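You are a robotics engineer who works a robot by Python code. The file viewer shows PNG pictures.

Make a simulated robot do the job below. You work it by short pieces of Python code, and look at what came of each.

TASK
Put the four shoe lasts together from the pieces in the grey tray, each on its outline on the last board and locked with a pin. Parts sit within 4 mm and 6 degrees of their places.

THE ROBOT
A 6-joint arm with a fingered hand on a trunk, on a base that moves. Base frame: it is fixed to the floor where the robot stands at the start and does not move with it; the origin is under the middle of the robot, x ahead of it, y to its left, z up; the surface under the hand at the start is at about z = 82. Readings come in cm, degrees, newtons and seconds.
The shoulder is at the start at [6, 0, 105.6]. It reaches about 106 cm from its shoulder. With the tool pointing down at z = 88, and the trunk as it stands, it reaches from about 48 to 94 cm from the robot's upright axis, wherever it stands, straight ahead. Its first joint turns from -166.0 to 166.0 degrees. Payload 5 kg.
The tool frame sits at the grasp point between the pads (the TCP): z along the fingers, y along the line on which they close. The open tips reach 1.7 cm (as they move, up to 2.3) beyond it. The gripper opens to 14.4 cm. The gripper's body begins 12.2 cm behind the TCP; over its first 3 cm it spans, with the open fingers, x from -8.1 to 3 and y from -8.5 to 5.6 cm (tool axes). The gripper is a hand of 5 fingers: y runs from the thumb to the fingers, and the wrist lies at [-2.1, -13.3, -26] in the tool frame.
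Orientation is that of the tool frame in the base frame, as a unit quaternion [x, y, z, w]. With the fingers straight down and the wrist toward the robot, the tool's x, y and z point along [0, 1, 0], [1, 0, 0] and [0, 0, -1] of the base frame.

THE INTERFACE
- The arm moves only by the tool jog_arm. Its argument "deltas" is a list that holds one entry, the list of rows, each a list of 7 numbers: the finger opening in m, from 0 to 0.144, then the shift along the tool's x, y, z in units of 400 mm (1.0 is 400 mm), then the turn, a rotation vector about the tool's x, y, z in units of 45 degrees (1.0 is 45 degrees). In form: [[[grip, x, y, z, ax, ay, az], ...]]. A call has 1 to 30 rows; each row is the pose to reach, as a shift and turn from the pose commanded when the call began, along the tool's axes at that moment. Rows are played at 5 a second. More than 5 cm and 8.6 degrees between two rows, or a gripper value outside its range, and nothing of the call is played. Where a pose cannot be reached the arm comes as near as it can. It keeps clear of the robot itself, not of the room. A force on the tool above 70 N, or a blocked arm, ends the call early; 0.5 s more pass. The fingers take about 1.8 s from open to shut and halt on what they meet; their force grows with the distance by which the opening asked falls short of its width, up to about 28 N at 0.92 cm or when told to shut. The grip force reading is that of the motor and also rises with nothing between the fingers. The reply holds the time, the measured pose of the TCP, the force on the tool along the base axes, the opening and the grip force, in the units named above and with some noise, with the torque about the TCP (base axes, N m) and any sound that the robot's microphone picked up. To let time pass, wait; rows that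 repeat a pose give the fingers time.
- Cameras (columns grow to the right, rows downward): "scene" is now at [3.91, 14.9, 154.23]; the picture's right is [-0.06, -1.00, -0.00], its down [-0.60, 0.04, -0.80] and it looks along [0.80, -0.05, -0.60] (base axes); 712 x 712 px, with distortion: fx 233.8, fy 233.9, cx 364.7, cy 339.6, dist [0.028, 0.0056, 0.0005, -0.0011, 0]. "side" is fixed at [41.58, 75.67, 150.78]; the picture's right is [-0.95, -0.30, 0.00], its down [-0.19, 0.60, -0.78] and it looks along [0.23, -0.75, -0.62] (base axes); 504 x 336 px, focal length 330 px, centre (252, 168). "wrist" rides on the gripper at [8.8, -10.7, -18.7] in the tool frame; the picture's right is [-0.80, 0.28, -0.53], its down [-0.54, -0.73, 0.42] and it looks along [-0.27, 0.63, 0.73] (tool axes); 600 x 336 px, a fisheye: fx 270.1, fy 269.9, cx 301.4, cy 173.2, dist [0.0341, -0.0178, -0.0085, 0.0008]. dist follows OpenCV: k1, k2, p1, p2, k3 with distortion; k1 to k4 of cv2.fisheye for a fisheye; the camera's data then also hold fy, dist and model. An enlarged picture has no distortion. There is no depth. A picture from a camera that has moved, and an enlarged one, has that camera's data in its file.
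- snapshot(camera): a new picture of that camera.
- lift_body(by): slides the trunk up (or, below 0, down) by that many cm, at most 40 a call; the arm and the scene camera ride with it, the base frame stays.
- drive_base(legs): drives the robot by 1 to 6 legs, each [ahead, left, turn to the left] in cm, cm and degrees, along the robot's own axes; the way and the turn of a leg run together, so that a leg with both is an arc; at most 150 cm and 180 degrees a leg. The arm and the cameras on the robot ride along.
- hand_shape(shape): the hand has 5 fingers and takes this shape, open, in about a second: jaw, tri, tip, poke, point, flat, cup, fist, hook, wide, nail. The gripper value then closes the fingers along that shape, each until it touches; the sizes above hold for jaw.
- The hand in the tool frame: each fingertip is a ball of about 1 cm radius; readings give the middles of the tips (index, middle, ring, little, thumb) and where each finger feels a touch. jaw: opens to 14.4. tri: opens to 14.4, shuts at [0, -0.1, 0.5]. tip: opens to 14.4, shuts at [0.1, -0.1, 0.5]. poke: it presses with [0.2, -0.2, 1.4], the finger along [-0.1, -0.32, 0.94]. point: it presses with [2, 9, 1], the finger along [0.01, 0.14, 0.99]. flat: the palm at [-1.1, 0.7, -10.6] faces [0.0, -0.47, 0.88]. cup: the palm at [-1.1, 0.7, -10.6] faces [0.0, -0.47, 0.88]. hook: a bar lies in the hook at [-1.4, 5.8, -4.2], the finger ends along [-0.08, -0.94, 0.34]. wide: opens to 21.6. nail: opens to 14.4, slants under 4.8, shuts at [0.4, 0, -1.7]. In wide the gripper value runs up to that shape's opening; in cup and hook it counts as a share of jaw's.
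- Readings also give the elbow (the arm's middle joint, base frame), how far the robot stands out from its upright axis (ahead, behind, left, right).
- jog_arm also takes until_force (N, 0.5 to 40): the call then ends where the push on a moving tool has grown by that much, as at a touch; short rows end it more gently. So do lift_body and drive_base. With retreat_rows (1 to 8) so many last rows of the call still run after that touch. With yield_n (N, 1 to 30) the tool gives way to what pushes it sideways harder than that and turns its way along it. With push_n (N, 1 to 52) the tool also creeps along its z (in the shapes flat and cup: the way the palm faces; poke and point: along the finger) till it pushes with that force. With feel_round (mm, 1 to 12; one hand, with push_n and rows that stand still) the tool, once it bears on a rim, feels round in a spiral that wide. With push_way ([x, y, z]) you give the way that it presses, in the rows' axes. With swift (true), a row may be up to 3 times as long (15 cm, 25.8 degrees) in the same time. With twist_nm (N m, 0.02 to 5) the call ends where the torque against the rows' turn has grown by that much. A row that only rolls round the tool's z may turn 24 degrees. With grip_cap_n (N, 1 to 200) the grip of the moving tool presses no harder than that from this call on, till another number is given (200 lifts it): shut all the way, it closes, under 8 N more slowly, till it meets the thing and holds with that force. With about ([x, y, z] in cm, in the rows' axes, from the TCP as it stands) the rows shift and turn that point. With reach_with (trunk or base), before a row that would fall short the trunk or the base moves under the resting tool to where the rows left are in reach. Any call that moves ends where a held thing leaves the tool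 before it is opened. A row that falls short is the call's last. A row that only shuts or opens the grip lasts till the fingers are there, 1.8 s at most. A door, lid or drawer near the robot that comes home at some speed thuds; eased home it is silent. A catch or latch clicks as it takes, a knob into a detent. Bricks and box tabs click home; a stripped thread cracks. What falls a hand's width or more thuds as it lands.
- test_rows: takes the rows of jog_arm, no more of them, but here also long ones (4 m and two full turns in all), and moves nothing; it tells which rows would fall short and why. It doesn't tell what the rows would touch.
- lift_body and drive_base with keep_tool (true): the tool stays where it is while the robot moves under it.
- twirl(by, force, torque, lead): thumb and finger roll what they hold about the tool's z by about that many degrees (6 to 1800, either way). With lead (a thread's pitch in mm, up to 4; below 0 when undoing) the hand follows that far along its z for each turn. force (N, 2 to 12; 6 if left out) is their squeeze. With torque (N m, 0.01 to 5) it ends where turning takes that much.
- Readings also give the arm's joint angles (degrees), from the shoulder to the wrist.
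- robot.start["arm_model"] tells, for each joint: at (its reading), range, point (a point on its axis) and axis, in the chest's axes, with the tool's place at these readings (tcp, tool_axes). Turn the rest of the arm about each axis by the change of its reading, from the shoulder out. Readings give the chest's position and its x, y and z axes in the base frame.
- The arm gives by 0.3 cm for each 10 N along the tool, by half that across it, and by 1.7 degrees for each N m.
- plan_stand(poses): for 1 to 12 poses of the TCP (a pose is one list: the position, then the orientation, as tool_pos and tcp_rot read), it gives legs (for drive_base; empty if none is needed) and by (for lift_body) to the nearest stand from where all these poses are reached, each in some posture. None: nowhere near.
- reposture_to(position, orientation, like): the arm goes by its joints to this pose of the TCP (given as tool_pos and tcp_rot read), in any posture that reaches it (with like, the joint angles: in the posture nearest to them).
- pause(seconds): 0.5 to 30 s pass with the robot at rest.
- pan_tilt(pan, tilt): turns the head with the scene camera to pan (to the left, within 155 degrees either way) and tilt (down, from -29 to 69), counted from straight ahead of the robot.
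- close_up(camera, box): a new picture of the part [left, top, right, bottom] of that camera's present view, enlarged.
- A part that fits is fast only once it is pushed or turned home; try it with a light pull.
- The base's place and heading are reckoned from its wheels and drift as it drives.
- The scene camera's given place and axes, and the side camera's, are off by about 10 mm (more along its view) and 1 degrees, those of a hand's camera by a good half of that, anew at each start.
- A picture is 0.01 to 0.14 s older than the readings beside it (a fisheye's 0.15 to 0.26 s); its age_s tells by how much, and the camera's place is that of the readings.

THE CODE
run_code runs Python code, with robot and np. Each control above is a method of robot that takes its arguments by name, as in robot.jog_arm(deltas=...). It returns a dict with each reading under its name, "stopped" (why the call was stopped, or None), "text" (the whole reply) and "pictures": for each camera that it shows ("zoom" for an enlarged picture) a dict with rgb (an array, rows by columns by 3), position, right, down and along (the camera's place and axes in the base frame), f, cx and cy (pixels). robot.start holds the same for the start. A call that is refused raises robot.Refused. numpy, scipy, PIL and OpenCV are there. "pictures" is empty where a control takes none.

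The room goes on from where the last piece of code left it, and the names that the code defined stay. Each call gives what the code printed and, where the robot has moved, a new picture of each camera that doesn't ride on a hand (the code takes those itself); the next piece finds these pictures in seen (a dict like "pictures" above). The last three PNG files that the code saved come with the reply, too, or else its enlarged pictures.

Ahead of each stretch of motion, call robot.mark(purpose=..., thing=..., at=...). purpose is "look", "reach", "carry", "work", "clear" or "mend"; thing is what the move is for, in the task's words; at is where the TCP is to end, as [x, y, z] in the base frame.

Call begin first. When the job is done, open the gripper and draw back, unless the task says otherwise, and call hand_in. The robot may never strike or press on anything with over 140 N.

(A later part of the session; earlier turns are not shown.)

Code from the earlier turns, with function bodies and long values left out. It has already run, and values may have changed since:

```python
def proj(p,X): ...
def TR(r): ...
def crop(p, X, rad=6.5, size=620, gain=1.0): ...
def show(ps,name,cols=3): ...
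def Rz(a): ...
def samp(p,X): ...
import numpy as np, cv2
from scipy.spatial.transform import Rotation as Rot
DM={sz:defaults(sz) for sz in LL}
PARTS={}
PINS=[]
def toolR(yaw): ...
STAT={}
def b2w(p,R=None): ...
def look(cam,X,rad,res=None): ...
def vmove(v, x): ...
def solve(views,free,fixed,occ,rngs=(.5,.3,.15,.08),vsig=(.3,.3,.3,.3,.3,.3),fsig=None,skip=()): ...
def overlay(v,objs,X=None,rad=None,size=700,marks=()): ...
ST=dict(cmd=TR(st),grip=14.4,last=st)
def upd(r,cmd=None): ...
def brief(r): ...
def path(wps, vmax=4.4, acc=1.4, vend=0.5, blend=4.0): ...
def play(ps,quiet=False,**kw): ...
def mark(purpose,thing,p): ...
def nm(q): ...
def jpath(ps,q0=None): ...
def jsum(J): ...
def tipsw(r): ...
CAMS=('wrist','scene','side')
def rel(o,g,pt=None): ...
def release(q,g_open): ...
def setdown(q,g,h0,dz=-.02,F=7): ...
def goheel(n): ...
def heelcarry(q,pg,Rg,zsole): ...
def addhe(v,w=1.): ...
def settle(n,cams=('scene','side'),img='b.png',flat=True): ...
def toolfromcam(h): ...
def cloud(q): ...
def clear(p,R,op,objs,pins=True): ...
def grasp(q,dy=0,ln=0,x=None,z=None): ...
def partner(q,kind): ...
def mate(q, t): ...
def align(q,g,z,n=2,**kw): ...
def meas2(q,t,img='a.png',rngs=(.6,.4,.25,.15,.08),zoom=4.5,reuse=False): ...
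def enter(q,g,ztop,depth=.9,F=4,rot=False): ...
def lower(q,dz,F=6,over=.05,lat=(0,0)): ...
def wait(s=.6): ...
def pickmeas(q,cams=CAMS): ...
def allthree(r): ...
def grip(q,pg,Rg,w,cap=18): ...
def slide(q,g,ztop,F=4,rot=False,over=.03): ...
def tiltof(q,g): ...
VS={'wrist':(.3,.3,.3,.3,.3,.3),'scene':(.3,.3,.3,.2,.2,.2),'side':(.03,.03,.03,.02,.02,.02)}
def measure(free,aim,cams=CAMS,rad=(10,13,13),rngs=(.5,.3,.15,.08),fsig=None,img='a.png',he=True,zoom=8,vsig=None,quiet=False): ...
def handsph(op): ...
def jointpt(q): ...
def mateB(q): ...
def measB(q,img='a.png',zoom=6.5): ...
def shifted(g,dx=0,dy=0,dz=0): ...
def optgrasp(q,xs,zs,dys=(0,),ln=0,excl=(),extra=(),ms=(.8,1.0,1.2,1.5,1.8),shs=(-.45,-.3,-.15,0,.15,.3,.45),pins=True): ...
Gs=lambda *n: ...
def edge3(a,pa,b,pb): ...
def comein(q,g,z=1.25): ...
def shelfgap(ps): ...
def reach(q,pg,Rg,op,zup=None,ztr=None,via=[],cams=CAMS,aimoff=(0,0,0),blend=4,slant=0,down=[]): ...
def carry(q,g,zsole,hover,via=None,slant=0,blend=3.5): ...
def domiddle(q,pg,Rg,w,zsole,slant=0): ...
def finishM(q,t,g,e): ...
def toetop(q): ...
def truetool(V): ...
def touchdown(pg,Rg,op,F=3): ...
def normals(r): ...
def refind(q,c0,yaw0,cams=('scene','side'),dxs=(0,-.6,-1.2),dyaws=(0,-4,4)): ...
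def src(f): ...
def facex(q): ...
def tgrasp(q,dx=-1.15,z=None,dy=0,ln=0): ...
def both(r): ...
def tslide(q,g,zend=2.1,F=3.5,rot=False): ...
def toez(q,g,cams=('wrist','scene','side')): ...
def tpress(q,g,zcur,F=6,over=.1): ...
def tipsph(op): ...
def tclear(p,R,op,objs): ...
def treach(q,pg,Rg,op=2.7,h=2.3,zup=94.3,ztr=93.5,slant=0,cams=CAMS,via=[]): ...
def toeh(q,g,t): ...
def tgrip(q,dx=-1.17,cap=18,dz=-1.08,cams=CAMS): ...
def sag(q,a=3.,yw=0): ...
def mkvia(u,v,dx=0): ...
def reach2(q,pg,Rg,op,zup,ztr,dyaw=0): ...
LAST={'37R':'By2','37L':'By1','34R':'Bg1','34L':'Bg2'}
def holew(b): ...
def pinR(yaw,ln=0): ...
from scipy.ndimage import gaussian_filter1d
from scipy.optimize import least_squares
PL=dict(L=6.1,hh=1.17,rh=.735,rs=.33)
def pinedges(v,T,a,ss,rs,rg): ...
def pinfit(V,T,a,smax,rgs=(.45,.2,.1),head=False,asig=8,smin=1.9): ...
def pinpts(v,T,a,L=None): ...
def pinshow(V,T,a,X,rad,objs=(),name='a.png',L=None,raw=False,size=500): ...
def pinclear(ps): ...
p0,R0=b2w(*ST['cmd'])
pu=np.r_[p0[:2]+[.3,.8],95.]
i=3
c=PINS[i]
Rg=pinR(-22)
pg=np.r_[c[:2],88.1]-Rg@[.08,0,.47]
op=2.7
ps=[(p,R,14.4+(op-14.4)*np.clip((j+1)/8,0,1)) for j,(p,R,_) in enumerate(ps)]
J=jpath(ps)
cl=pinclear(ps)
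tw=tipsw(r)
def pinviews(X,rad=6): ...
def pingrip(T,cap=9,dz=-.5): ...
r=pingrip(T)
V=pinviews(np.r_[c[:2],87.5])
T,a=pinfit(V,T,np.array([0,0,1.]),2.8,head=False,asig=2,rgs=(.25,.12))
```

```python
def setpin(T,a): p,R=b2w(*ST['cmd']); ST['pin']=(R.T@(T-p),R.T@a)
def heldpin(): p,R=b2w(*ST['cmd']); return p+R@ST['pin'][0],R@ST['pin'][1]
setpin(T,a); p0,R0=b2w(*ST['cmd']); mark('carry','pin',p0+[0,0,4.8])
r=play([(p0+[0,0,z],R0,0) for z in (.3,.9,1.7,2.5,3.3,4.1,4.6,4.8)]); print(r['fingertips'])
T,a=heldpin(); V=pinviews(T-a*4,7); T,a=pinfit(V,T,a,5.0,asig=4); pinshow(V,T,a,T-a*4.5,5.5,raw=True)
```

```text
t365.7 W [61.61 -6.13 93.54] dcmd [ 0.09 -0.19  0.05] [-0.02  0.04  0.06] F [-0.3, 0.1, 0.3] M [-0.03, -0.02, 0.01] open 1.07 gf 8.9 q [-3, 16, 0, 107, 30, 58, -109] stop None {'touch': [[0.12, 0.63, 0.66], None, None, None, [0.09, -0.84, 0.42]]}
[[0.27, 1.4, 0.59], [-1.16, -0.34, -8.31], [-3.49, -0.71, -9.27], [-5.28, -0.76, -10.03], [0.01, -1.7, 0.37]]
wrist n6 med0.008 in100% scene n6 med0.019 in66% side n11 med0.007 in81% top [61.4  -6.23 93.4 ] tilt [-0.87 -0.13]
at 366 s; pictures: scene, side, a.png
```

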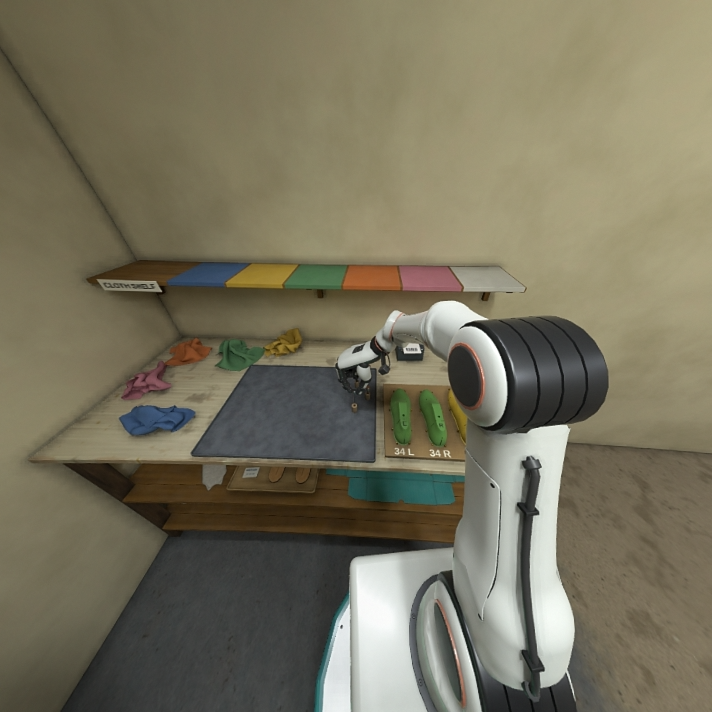

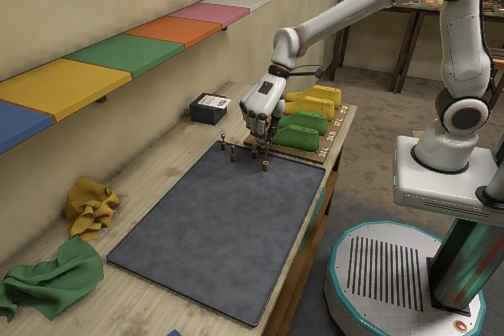

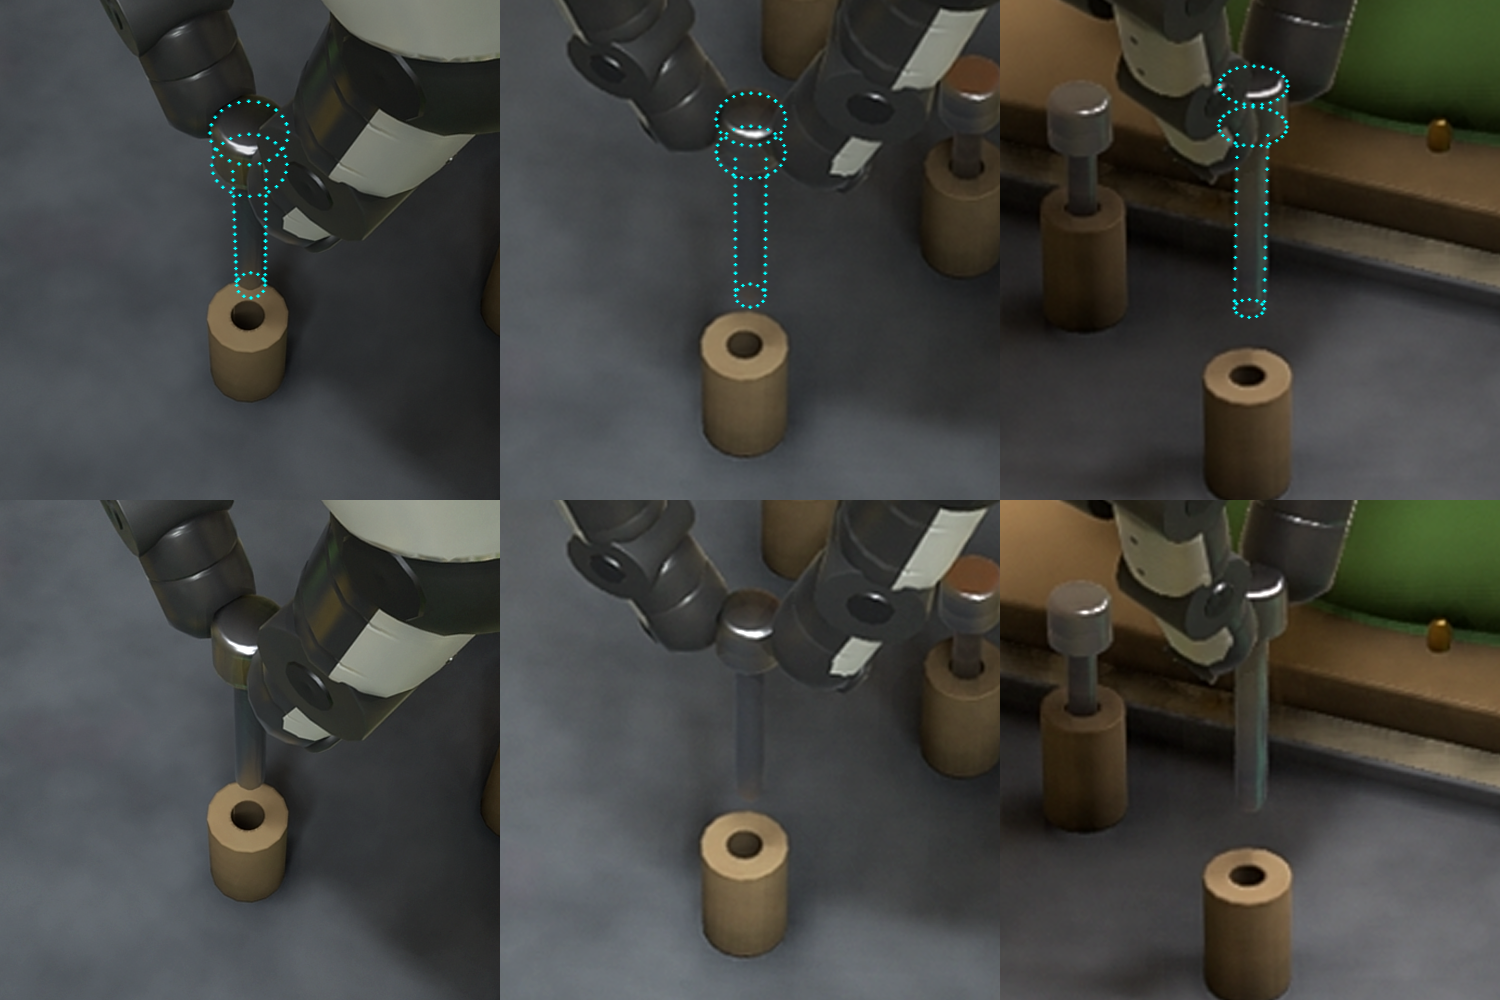

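```python
setpin(T,a); PINS[3]=None
def pintool(tip,Rnom):
    # tool pose that makes the held pin upright with its point at tip
    a_=Rnom@ST['pin'][1]; ax=np.cross(a_,[0,0,1.]); R=Rot.from_rotvec(ax/max(np.linalg.norm(ax),1e-9)*np.arcsin(np.linalg.norm(ax))).as_matrix()@Rnom
    return tip+[0,0,PL['L']]-R@ST['pin'][0],R
def pinmeas(b,rgs=(.45,.2,.1),img='a.png'):
    H=holew(b); o=b.copy(); T,a=heldpin(); fixed=[p for p in PARTS.values() if p.name!=b.name]
    vs=[look(c,H+[0,0,1.2],r_) for c,r_ in zip(CAMS,(9,11,11))]
    V,O,info=solve(vs,[o],fixed+list(STAT.values()),[],rngs=(.4,.25,.15,.08),vsig=[VS[c] for c in CAMS],fsig=[(.1,.1,.02,.1,.1,.7)]); print(' | '.join(info)); print('block',rel(O[0],b))
    H=holew(O[0]); smax=min(PL['L']-.4,T[2]-H[2]-.35); T,a=pinfit(V,T,a,smax,rgs=rgs,asig=4); setpin(T,a); tip=T-a*PL['L']; ST['V']=V
    print('TIP-HOLE',(tip-H).round(3)); pinshow(V,T,a,H+[0,0,1.6],3,[O[0]],img,raw=True); return O[0],H,tip
b=PARTS['By2']; H=holew(b); p0,R0=b2w(*ST['cmd']); ph,Rh=pintool(H+[0,0,.7],pinR(-22)); zt=ph[2]+.9
ps=path([(np.r_[p0[:2]+[-1,-3],zt],R0,0),(np.r_[ph[:2],zt],Rh,0),(ph,Rh,0)],blend=3); J=jpath(ps); print(len(ps),jsum(J),shelfgap(ps))
tips=np.array([p+R@(ST['pin'][0]-ST['pin'][1]*PL['L']) for p,R,_ in ps]); print(tips.round(1).tolist())
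mark('carry','pin',ph-[0,0,5.3]); r=play(ps); r=wait(.6); brief(r)
b,H,tip=pinmeas(b)
```

```text
16 end [  51.   27.   85.   -3.  108. -159.] min [  -3.    8.   84.   -4.   59. -159.] max [  51.   27.  108.   30.  109. -108.] maxstep 5 err 0.00 sv 10.3 15.7
[[61.4, -6.6, 88.0], [61.0, -7.6, 89.9], [60.3, -9.9, 92.4], [59.3, -13.9, 92.9], [58.2, -18.0, 92.9], [57.1, -22.1, 92.9], [56.0, -26.2, 92.9], [54.9, -30.3, 92.9], [53.8, -34.5, 92.9], [52.7, -38.6, 92.9], [51.7, -42.7, 92.9], [50.6, -46.8, 92.9], [49.6, -50.4, 92.9], [49.0, -52.9, 92.8], [48.6, -54.4, 92.4], [48.6, -54.4, 92.0]]
t370.0 W [ 48.82 -54.26  98.04] dcmd [ 0.14 -0.15 -0.12] [-0.05  0.13 -0.08] F [-0.6, 0.2, -0.4] M [0.0, 0.01, -0.03] open 1.07 gf 9.3 q [50, 27, 0, 84, -4, 108, -159] stop None {'touch': [[0.16, 0.59, 0.61], None, None, None, [0.16, -0.82, 0.36]]}
t370.6 W [ 48.81 -54.26  98.03] dcmd [ 0.13 -0.15 -0.13] [-0.05  0.13 -0.08] F [0.2, -0.3, 0.2] M [-0.02, -0.01, 0.02] open 1.07 gf 8.9 q [50, 27, 0, 84, -4, 108, -159] stop None {'touch': [[0.08, 0.6, 0.59], None, None, None, [0.06, -0.8, 0.43]]}
wrist:By2 n42 med0.005 in83% | scene:By2 n50 med0.018 in72% | side:By2 n53 med0.019 in70% | wrist:fixed n288 med0.013 d=[ 0.01  0.05  0.13 -0.18  0.03 -0.01] | scene:fixed n241 med0.011 d=[-0.33  0.35  0.42  0.3  -0.17  0.02] | side:fixed n151 med0.009 d=[-0.01  0.01 -0.03 -0.   -0.    0.  ]
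block d=[-0.042 -0.054 -0.004] rot=[0.   0.02 0.15]
wrist n9 med0.018 in66% scene n13 med0.008 in100% side n13 med0.008 in69% top [ 48.63 -54.39  98.07] tilt [ 0.76 -0.05]
TIP-HOLE [0.034 0.081 0.703]
at 371 s; pictures: scene, side, a.png
```

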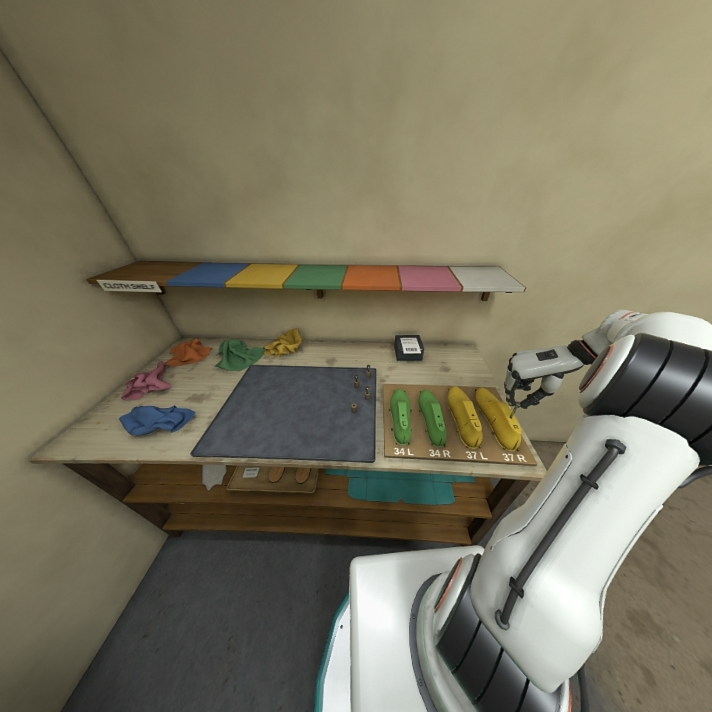

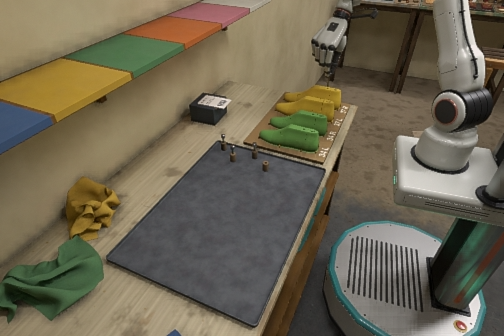

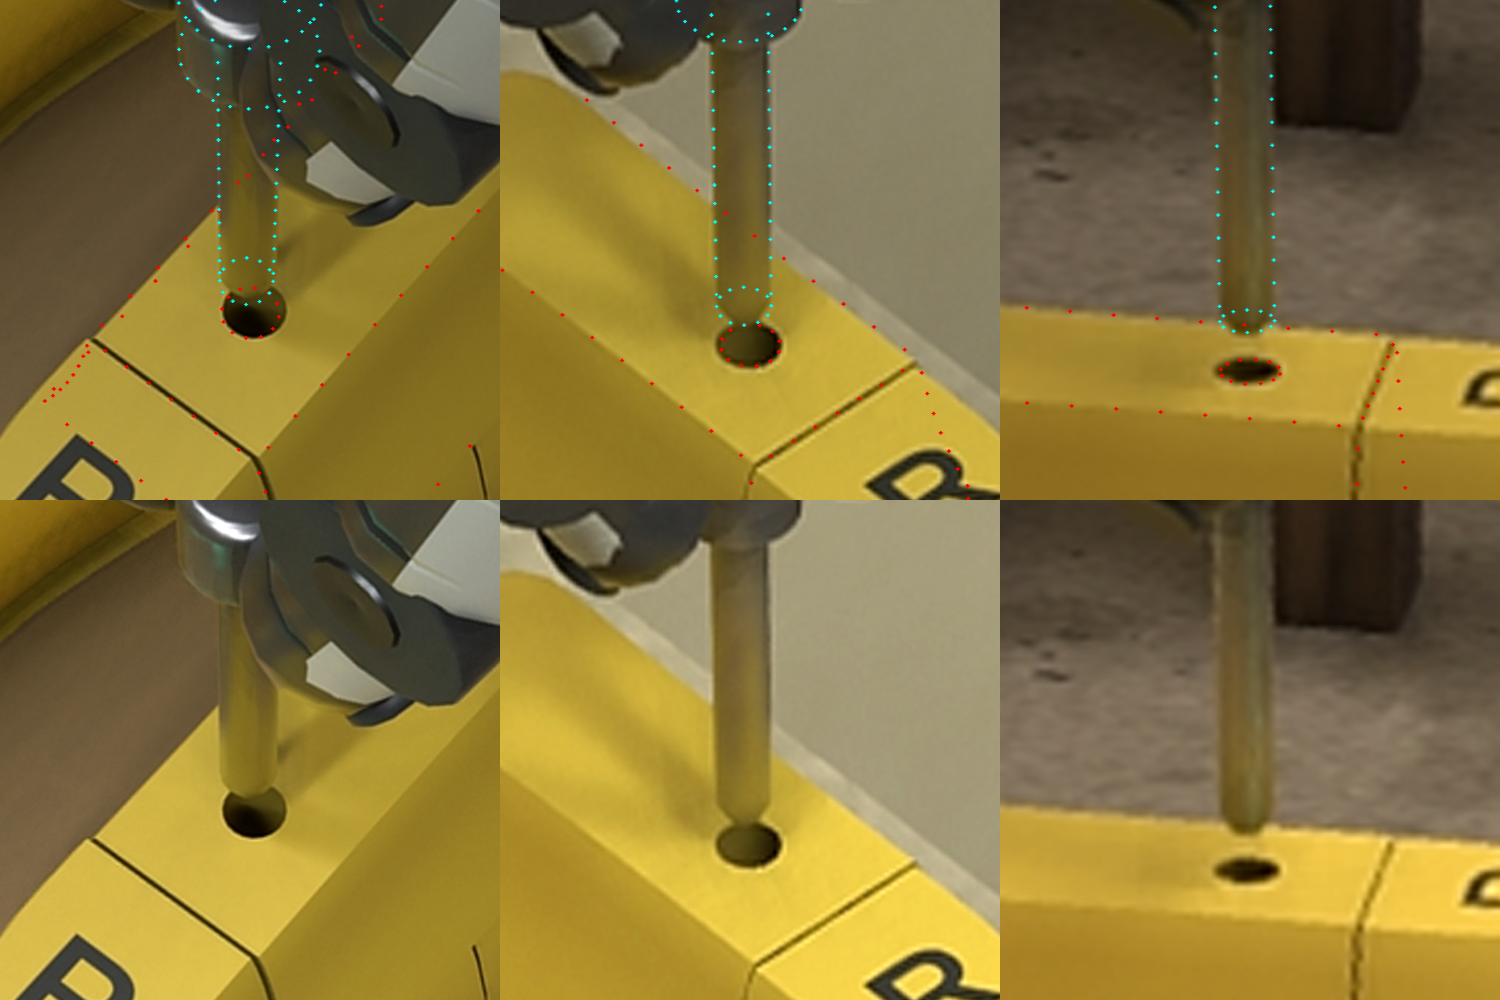

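```python
def pininsert(b,H,F=5,over=.0,gain=1.):
    T,a=heldpin(); tip=T-a*PL['L']; p0,R0=b2w(*ST['cmd']); d=DM[b.sz]; hb=d['ht']-d['hs']; full=PL['L']-PL['hh']; z0=tip[2]-H[2]
    e0=(tip-H)[:2]*gain; e1=(T-H)[:2]*gain
    dep=np.r_[-z0*.75,-z0*.4,-.08,.15,.45,np.linspace(.85,hb-.15,int(np.ceil((hb-1.)/.48))+1),hb+.12,hb+.4,np.linspace(hb+.75,full-.25,2),full-.08,full+over]
    ps=[]
    for k,x in enumerate(dep):
        u=np.clip(x/3.,0,1); e=(e0*(1-u)+e1*u)*(.7 if k==0 else 1); ps.append((p0-np.r_[e,z0+x],R0,0))
    mark('work','pin',ps[-1][0]); r=play(ps,until_force=F); p1=b2w(*TR(r))[0]; print('depth about',round(ST['z0']-p1[2]-z0,2),'of',round(full,2),[l for l in r['text'].split('\n') if 'sound' in l or 'click' in l or 'stop' in l]); return r
def pinlook(b,rad=3.2):
    H=holew(b); V=[look(c,H+[0,0,.5],5) for c in CAMS]; show([crop(v,v['aim'],rad,500,1.25) for v in V],'a.png',3); return V
PARTS[b.name]=b; ST['z0']=b2w(*TR(ST['last']))[0][2]
r=pininsert(b,H); print(r['fingertips']); V=pinlook(b)
```

```text
t374.5 W [ 48.71 -54.24  92.61] dcmd [ 0.15 -0.06  0.08] [ 0.17  0.09 -0.08] F [0.3, 0.8, 3.2] M [0.04, -0.03, 0.03] open 1.06 gf 8.7 q [50, 30, 0, 88, 0, 101, -159] stop None {'touch': [[0.06, 0.87, 0.83], None, None, None, [0.11, -0.77, 0.41]]}
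depth about 4.72 of 4.93 []
[[0.27, 1.4, 0.59], [-1.16, -0.34, -8.31], [-3.49, -0.71, -9.27], [-5.28, -0.76, -10.03], [0.01, -1.7, 0.37]]
at 374 s; pictures: scene, side, a.png
```

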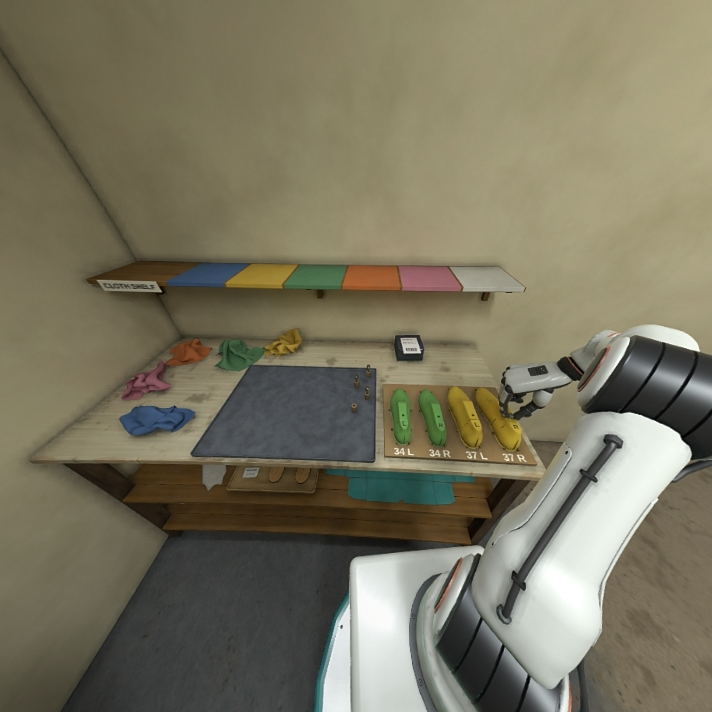

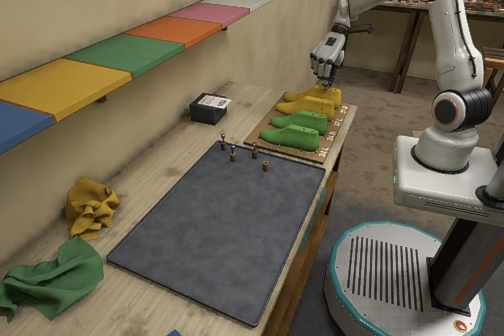

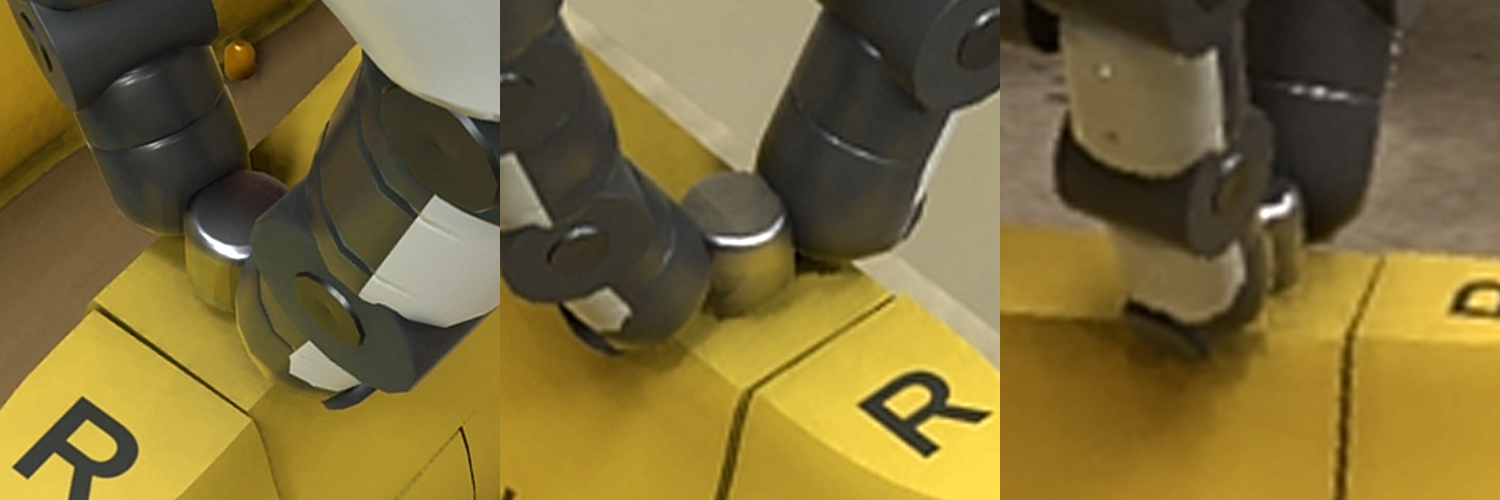

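```python
p0,R0=b2w(*ST['cmd']); mark('clear','pin',p0+[0,0,.2])
r=play([(p0+[0,0,.12],R0,2.4)]); print(r['fingertips'],[l for l in r['text'].split('\n') if 'sound' in l or 'click' in l])
def pinseat(b,z=0,rad=2.4,cams=CAMS,name='a.png'):
    H=holew(b); o=b.copy(); fixed=[p for p in PARTS.values() if p.name!=b.name]
    vs=[look(c,H+[0,0,.3],9 if c=='wrist' else 11) for c in cams]
    V,O,info=solve(vs,[o],fixed+list(STAT.values()),[],rngs=(.4,.25,.15,.08),vsig=[VS[c] for c in cams],fsig=[(.1,.1,.02,.1,.1,.7)]); print('block',rel(O[0],b))
    H=holew(O[0]); pinshow(V,H+[0,0,PL['hh']+z],np.array([0,0,1.]),H+[0,0,.6],rad,[O[0]],name,L=1.3,raw=True); return V
V=pinseat(b)
```

```text
t375.1 W [ 48.8 -54.3  92.6] dcmd [ 0.24 -0.12 -0.05] [0.17 0.09 0.03] F [0.0, -0.1, 1.2] M [0.01, 0.02, 0.03] open 1.33 gf 0.0 q [51, 30, 0, 88, 0, 101, -159] stop None {'touch': [[0.11, 1.06, 1.2], None, None, None, [0.14, -0.79, 0.36]]}
[[0.25, 1.47, 0.57], [-1.16, -0.34, -8.31], [-3.49, -0.67, -9.33], [-5.28, -0.76, -10.03], [-0.03, -1.82, 0.4]] []
block d=[-0.018  0.077 -0.004] rot=[ 0.    0.01 -0.11]
at 375 s; pictures: scene, side, a.png
```

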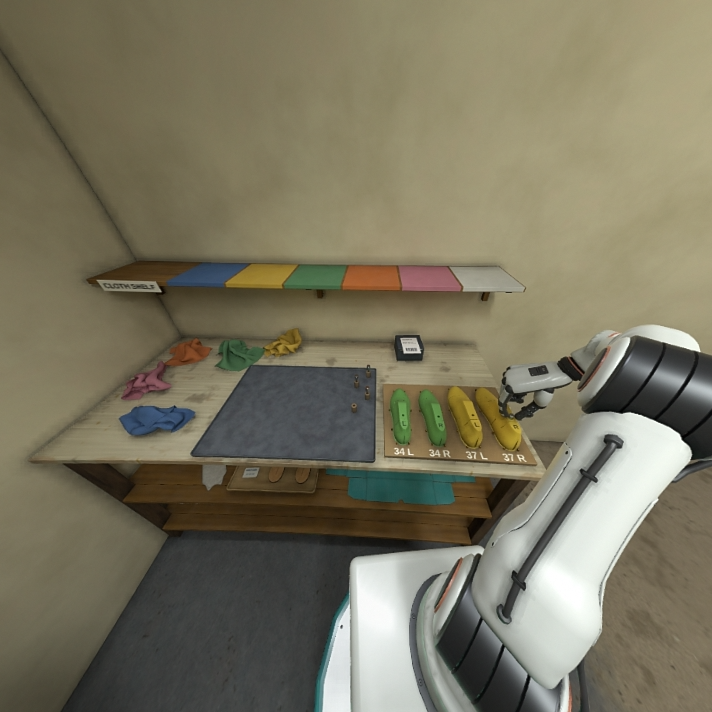

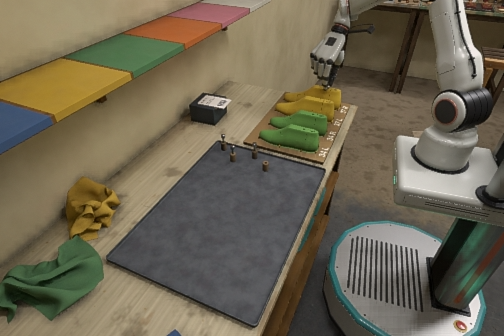

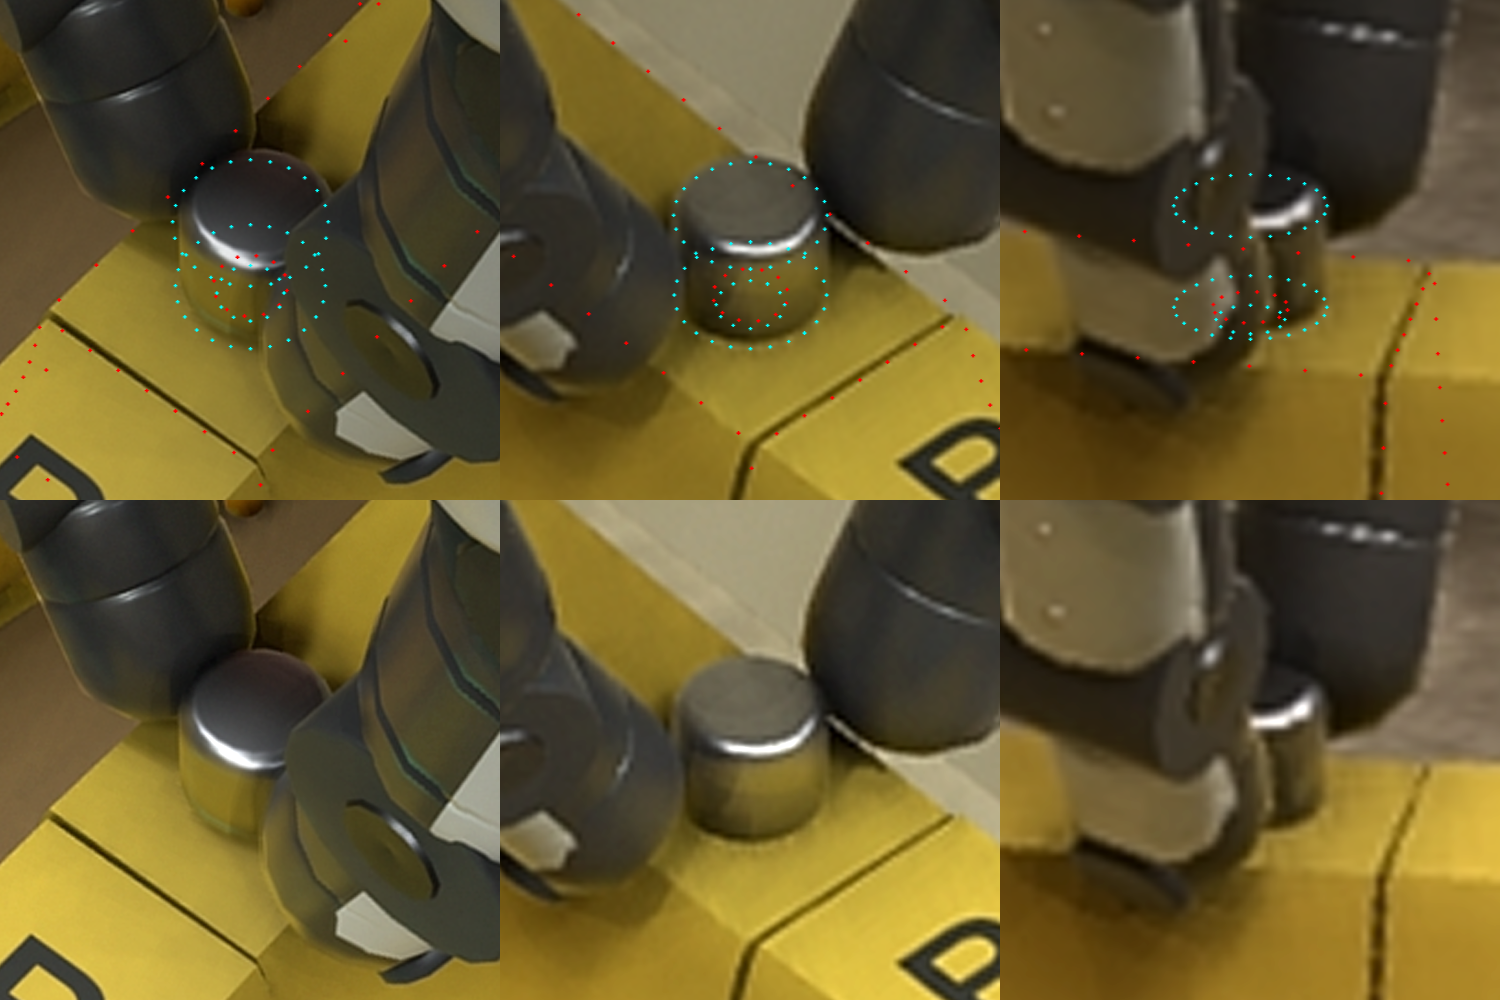

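```python
V=pinseat(b)
```

```text
block d=[-0.018  0.079 -0.004] rot=[ 0.    0.01 -0.13]
at 375 s; pictures: a.png
```

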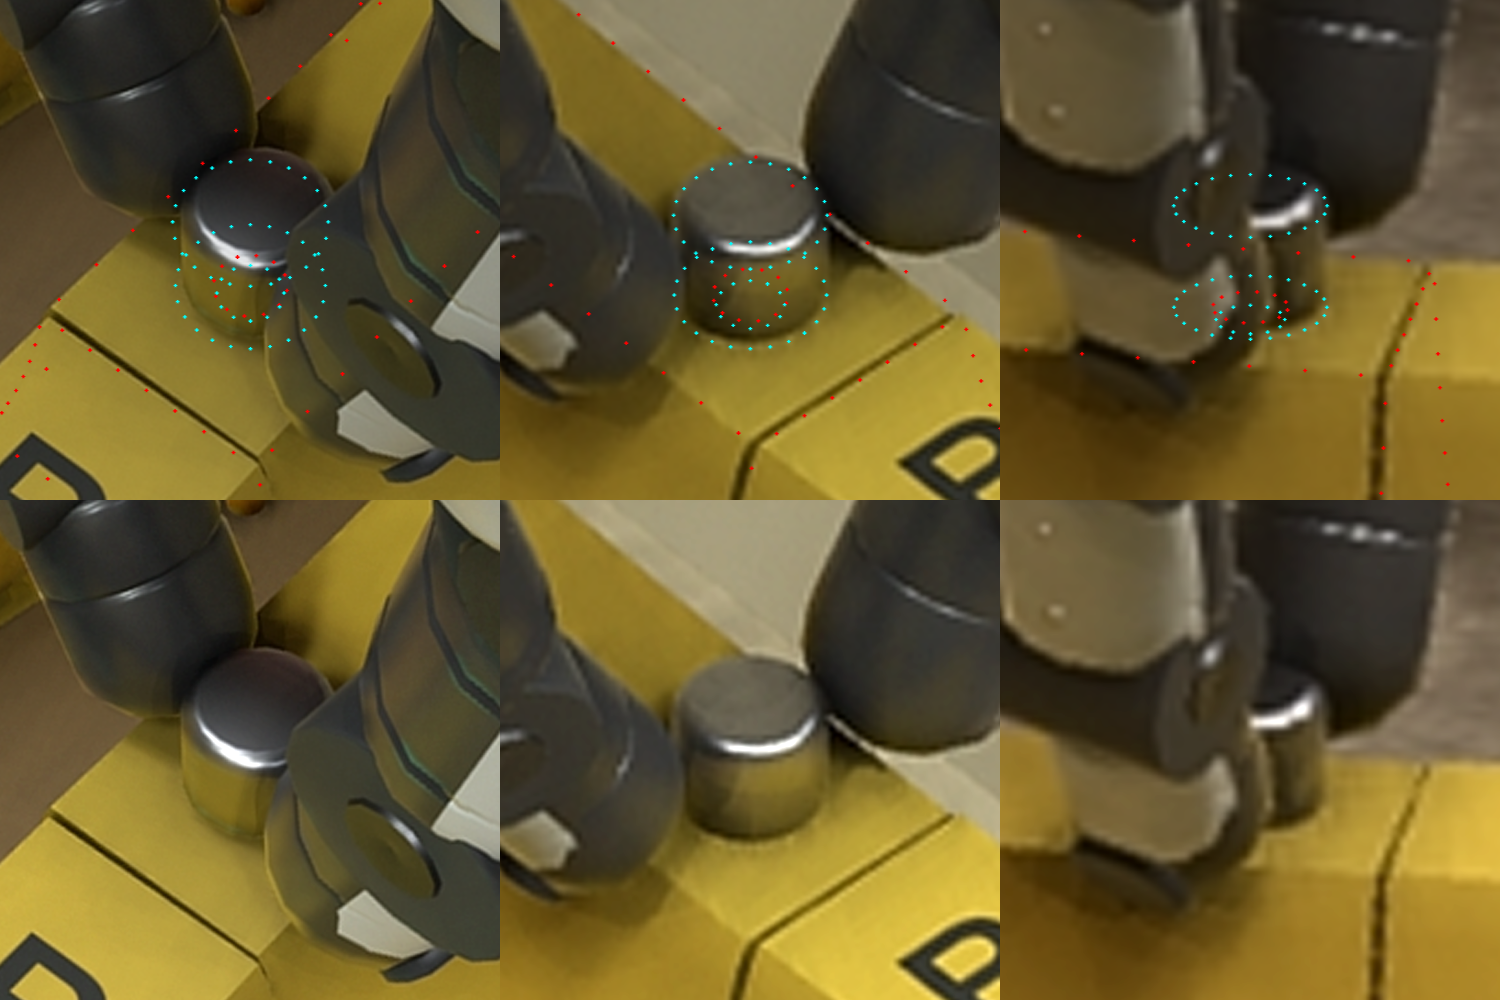

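```python
p0,R0=b2w(*ST['cmd']); r=play([(p0,R0,2.8)]); print(r['fingertips'],[l for l in r['text'].split('\n') if 'sound' in l or 'click' in l]); V=pinseat(b)
```

```text
t376.1 W [ 48.82 -54.28  92.58] dcmd [ 0.26 -0.1  -0.07] [ 0.04 -0.01 -0.08] F [-0.9, -0.6, 0.3] M [-0.04, -0.01, 0.0] open 2.88 gf 0.0 q [50, 30, 0, 88, 0, 101, -159] stop None {}
[[-0.05, 2.49, 0.62], [-1.27, -0.59, -6.82], [-3.57, -1.02, -7.94], [-5.04, -1.16, -8.82], [-0.04, -2.49, 0.4]] []
block d=[-0.029  0.085 -0.007] rot=[-0.   -0.   -0.26]
at 376 s; pictures: scene, side, a.png
```

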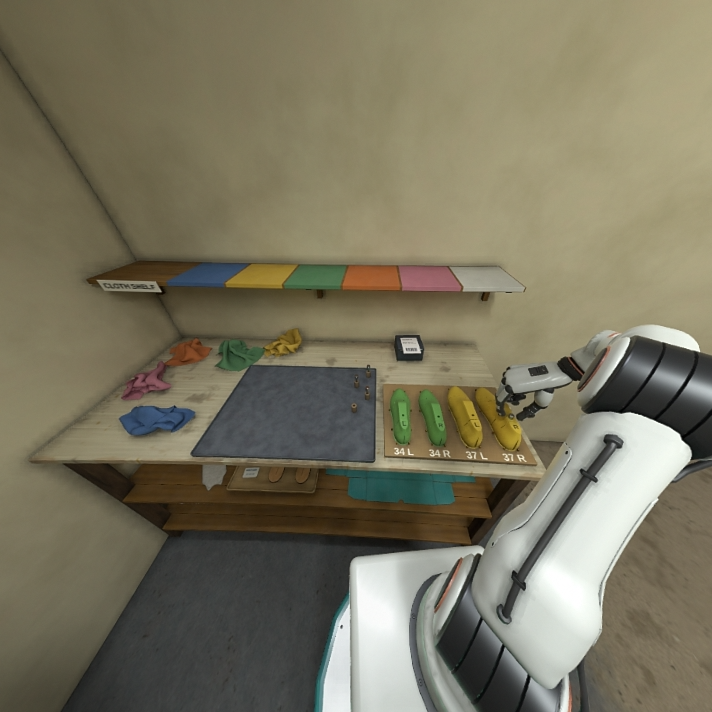

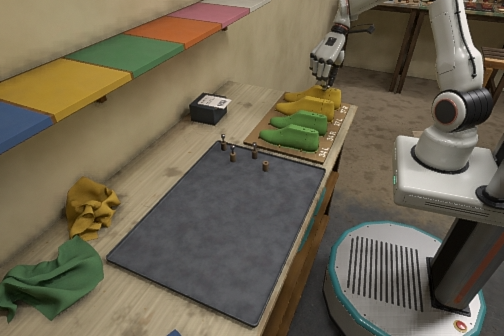

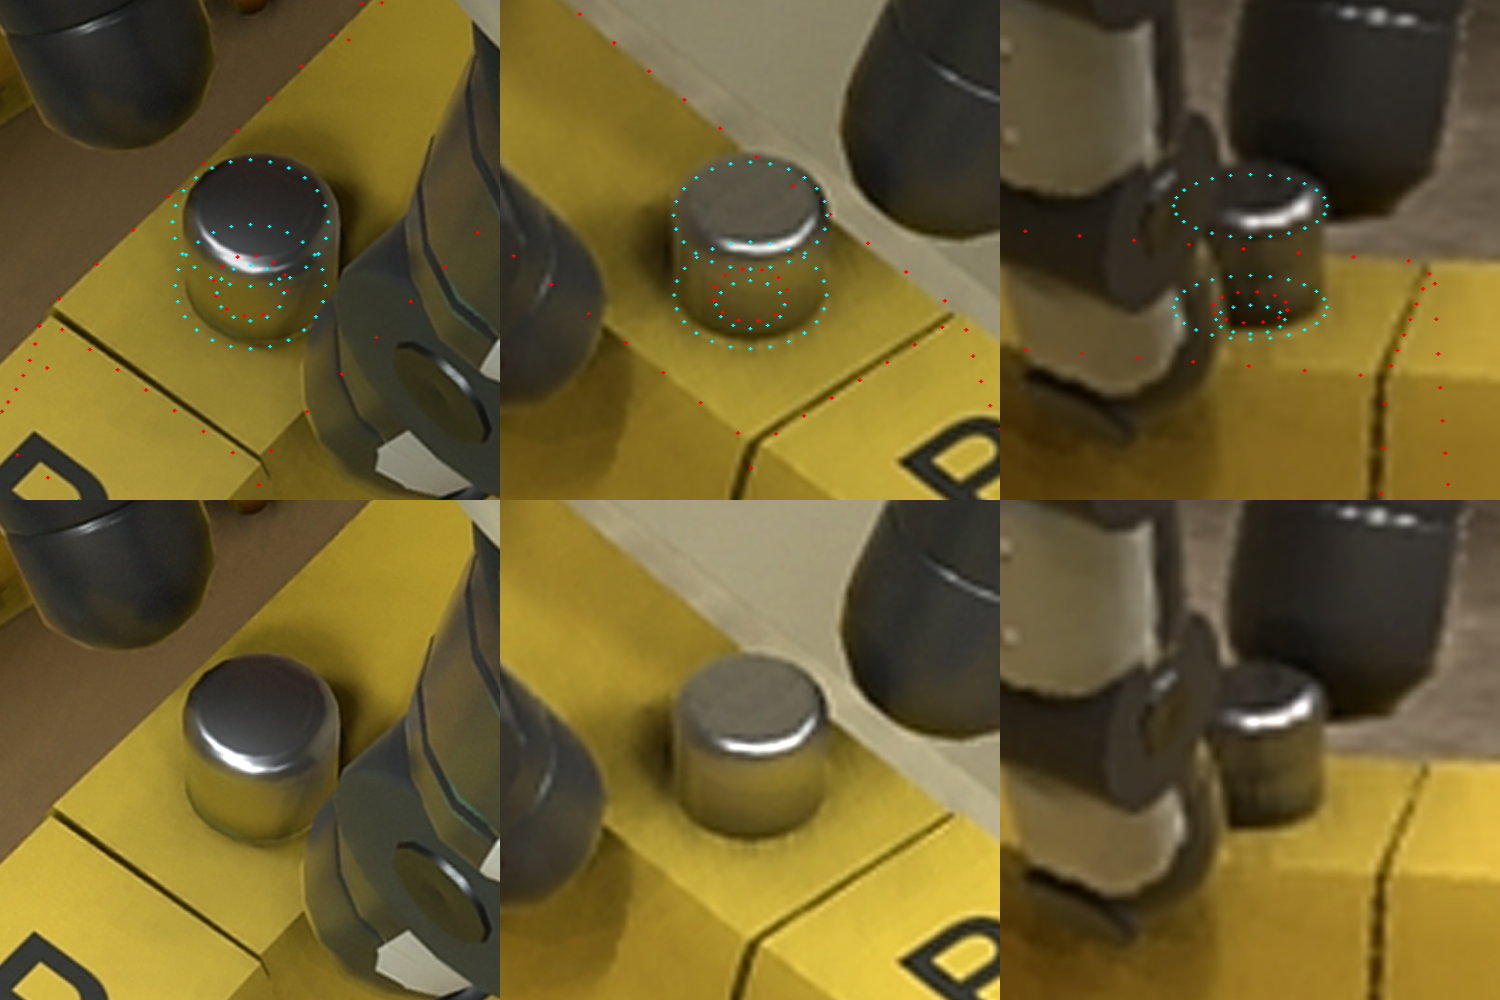

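```python
def pinpress(b,zcur=.12,F=10,over=.45):
    p0,R0=b2w(*ST['cmd']); r=ST['last']; op=ST['grip']; pm,Rm=b2w(*TR(r)); nail=pm+Rm@(np.array(r['fingertips'][4])+[0,-.4,1.3]); off=nail-p0
    pe=holew(b)+[0,0,PL['hh']]-off; zc=pe[2]+zcur+.5
    a=path([(np.r_[p0[:2],zc],R0,op),(np.r_[pe[:2],zc],R0,op),(np.r_[pe[:2],zc-.25],R0,op)],vmax=1.3,acc=.7,vend=.3,blend=.45)
    bb=[(pe+[0,0,z],R0,op) for z in np.arange(zcur+.08,-over-.01,-.13)]
    mark('work','pin',pe); r=play(a,quiet=True); z1=b2w(*TR(r))[0][2]; r=play(bb,until_force=F)
    pm,Rm=b2w(*TR(r)); print(r['fingertips'][4],'nail over seated top',round((pm+Rm@(np.array(r['fingertips'][4])+[0,-.4,1.3]))[2]-holew(b)[2]-PL['hh'],2),[l for l in r['text'].split('\n') if 'sound' in l or 'click' in l or 'hear' in l]); return r
r=pinpress(b); print(r['text']); V=pinseat(b)
```

```text
t379.4 W [ 49.7  -51.9   94.03] dcmd [ 0.37 -0.22  0.29] [-0.12  0.38 -0.08] F [-0.5, 0.6, 8.1] M [-0.18, 0.14, 0.01] open 2.98 gf 0.0 q [48, 27, 0, 90, 1, 100, -156] stop None {'touch': [None, None, None, None, [0.59, -2.92, 1.69]]}
[0.03, -2.52, 0.43] nail over seated top -0.1 []
t: 379.4
tool_pos: [49.58, -51.84, 94.16]
tcp_rot: [0.192, 0.981, -0.004, -0.01]
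force: [-0.5, 0.6, 8.1]
moment: [-0.18, 0.14, 0.01]
opening: 2.98
grasp_force: 0.0
shape: tip
fingertips: [[0.04, 2.45, 0.6], [-1.24, -0.6, -6.65], [-3.53, -1.04, -7.77], [-5.23, -1.16, -8.86], [0.03, -2.52, 0.43]]
touch: [-, -, -, -, [0.59, -2.92, 1.69]]
joint angles: [48.1, 26.6, 0.0, 90.3, 1.3, 99.8, -156.2]
elbow: [21.42, -35.79, 135.58]
joints allow a turn about the tool's z of: [90.0, -10.0]
trunk travel left (down, up): [-46.5, 12.5]
robot x, y, heading: [2.42, -21.3, -0.1]
stands out: [56.8, 31.9, 31.9, 49.6]
chest position: [2.65, -21.69, 105.59]
chest axes: [[1.0, -0.0031, -0.0005], [0.0031, 1.0, 0.0005], [0.0005, -0.0005, 1.0]]
head pan, tilt: [-3.7, 36.9]
block d=[-0.02   0.067 -0.006] rot=[-0.03 -0.01 -0.42]
at 379 s; pictures: scene, side, a.png
```

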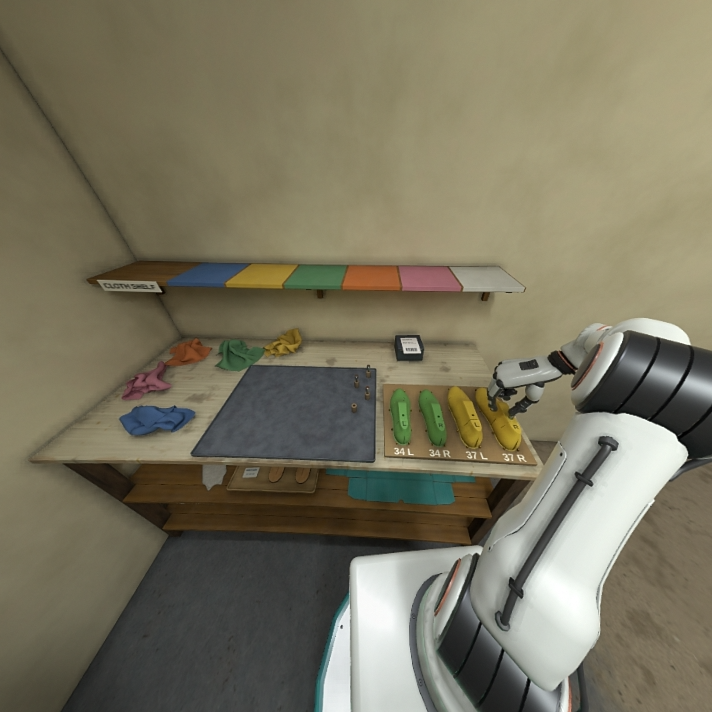

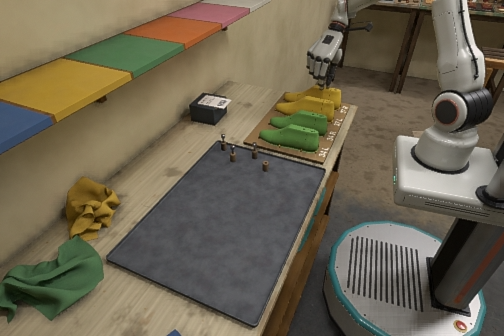

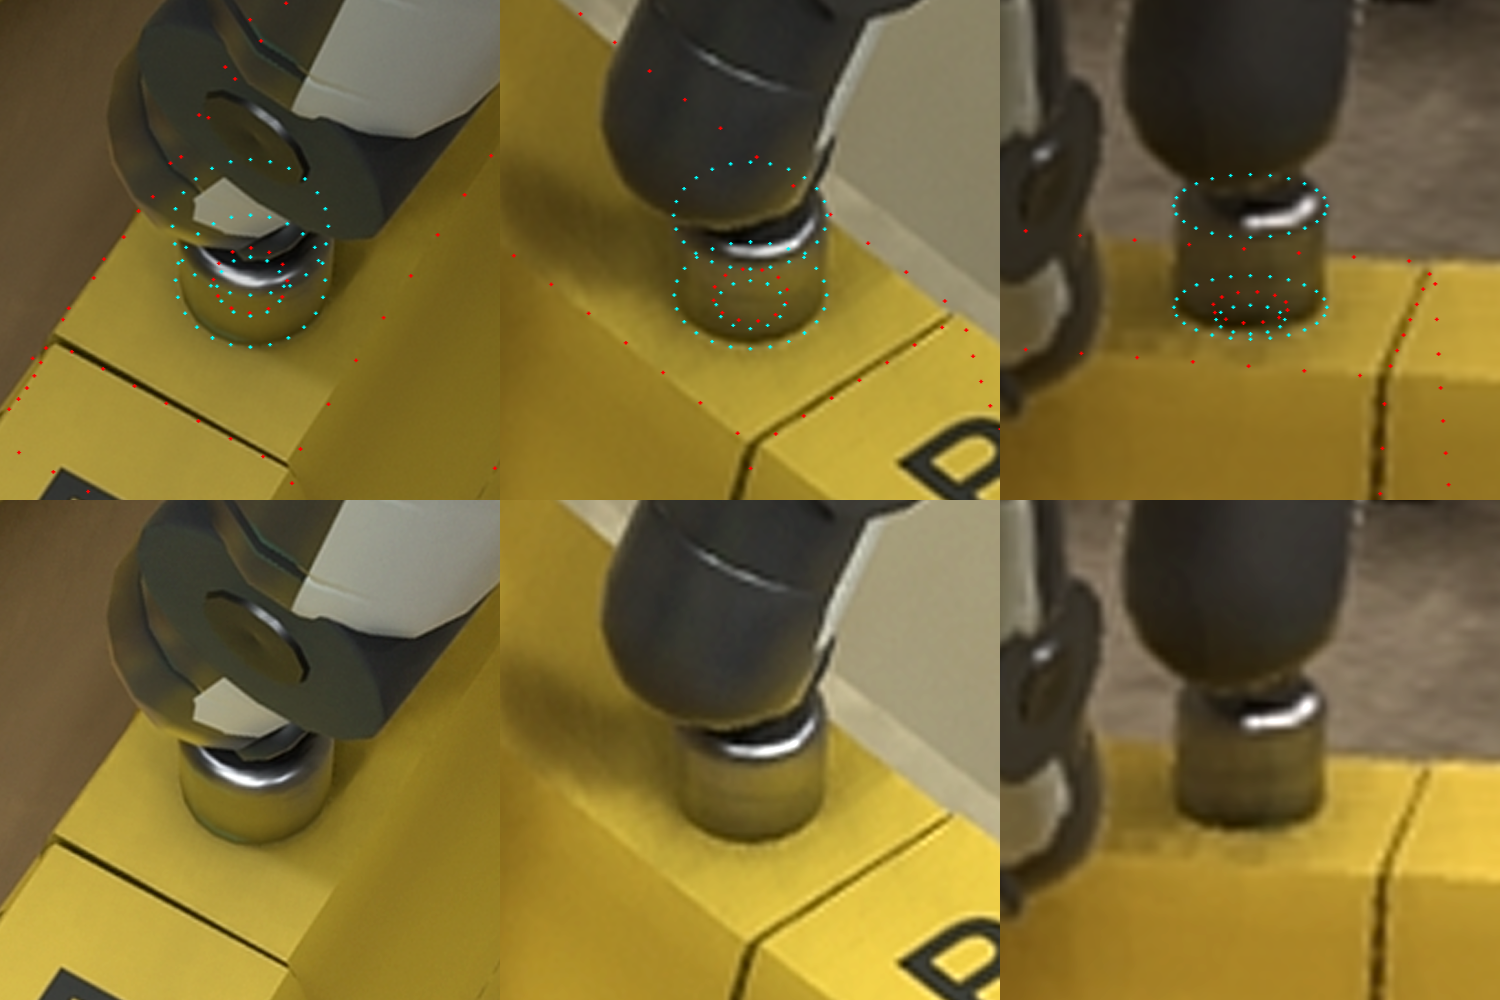

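```python
p0,R0=b2w(*ST['cmd']); mark('work','pin',p0-[0,0,.1])
r=play([(p0-[0,0,z],R0,ST['grip']) for z in (.15,.3,.42)],until_force=13); print(r['text']); V=pinseat(b)
```

```text
t380.4 W [ 49.65 -51.92  94.06] dcmd [ 0.32 -0.24  0.74] [-0.5   0.22 -0.3 ] F [-0.7, 0.1, 16.8] M [-0.4, 0.32, 0.0] open 2.74 gf 0.1 q [48, 26, 0, 90, 1, 99, -156] stop None {'touch': [None, None, None, None, [0.5, -2.79, 1.81]]}
t: 380.4
tool_pos: [49.53, -51.86, 94.19]
tcp_rot: [0.194, 0.981, -0.007, -0.008]
force: [-0.7, 0.1, 16.8]
moment: [-0.4, 0.32, 0.0]
opening: 2.74
grasp_force: 0.1
shape: tip
fingertips: [[0.04, 2.45, 0.6], [-1.24, -0.6, -6.65], [-3.53, -1.04, -7.77], [-5.23, -1.16, -8.86], [0.03, -2.35, 0.38]]
touch: [-, -, -, -, [0.5, -2.79, 1.81]]
joint angles: [48.1, 26.5, 0.0, 90.4, 1.3, 99.4, -156.0]
elbow: [21.35, -35.95, 135.48]
joints allow a turn about the tool's z of: [90.0, -10.0]
trunk travel left (down, up): [-46.5, 12.5]
robot x, y, heading: [2.42, -21.3, -0.1]
stands out: [56.7, 31.9, 31.9, 49.5]
chest position: [2.64, -21.67, 105.61]
chest axes: [[1.0, -0.0031, -0.0001], [0.0031, 1.0, 0.0002], [0.0001, -0.0002, 1.0]]
head pan, tilt: [-3.7, 36.9]
block d=[-0.007  0.061 -0.009] rot=[-0.03 -0.03 -0.48]
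at 380 s; pictures: scene, side, a.png
```

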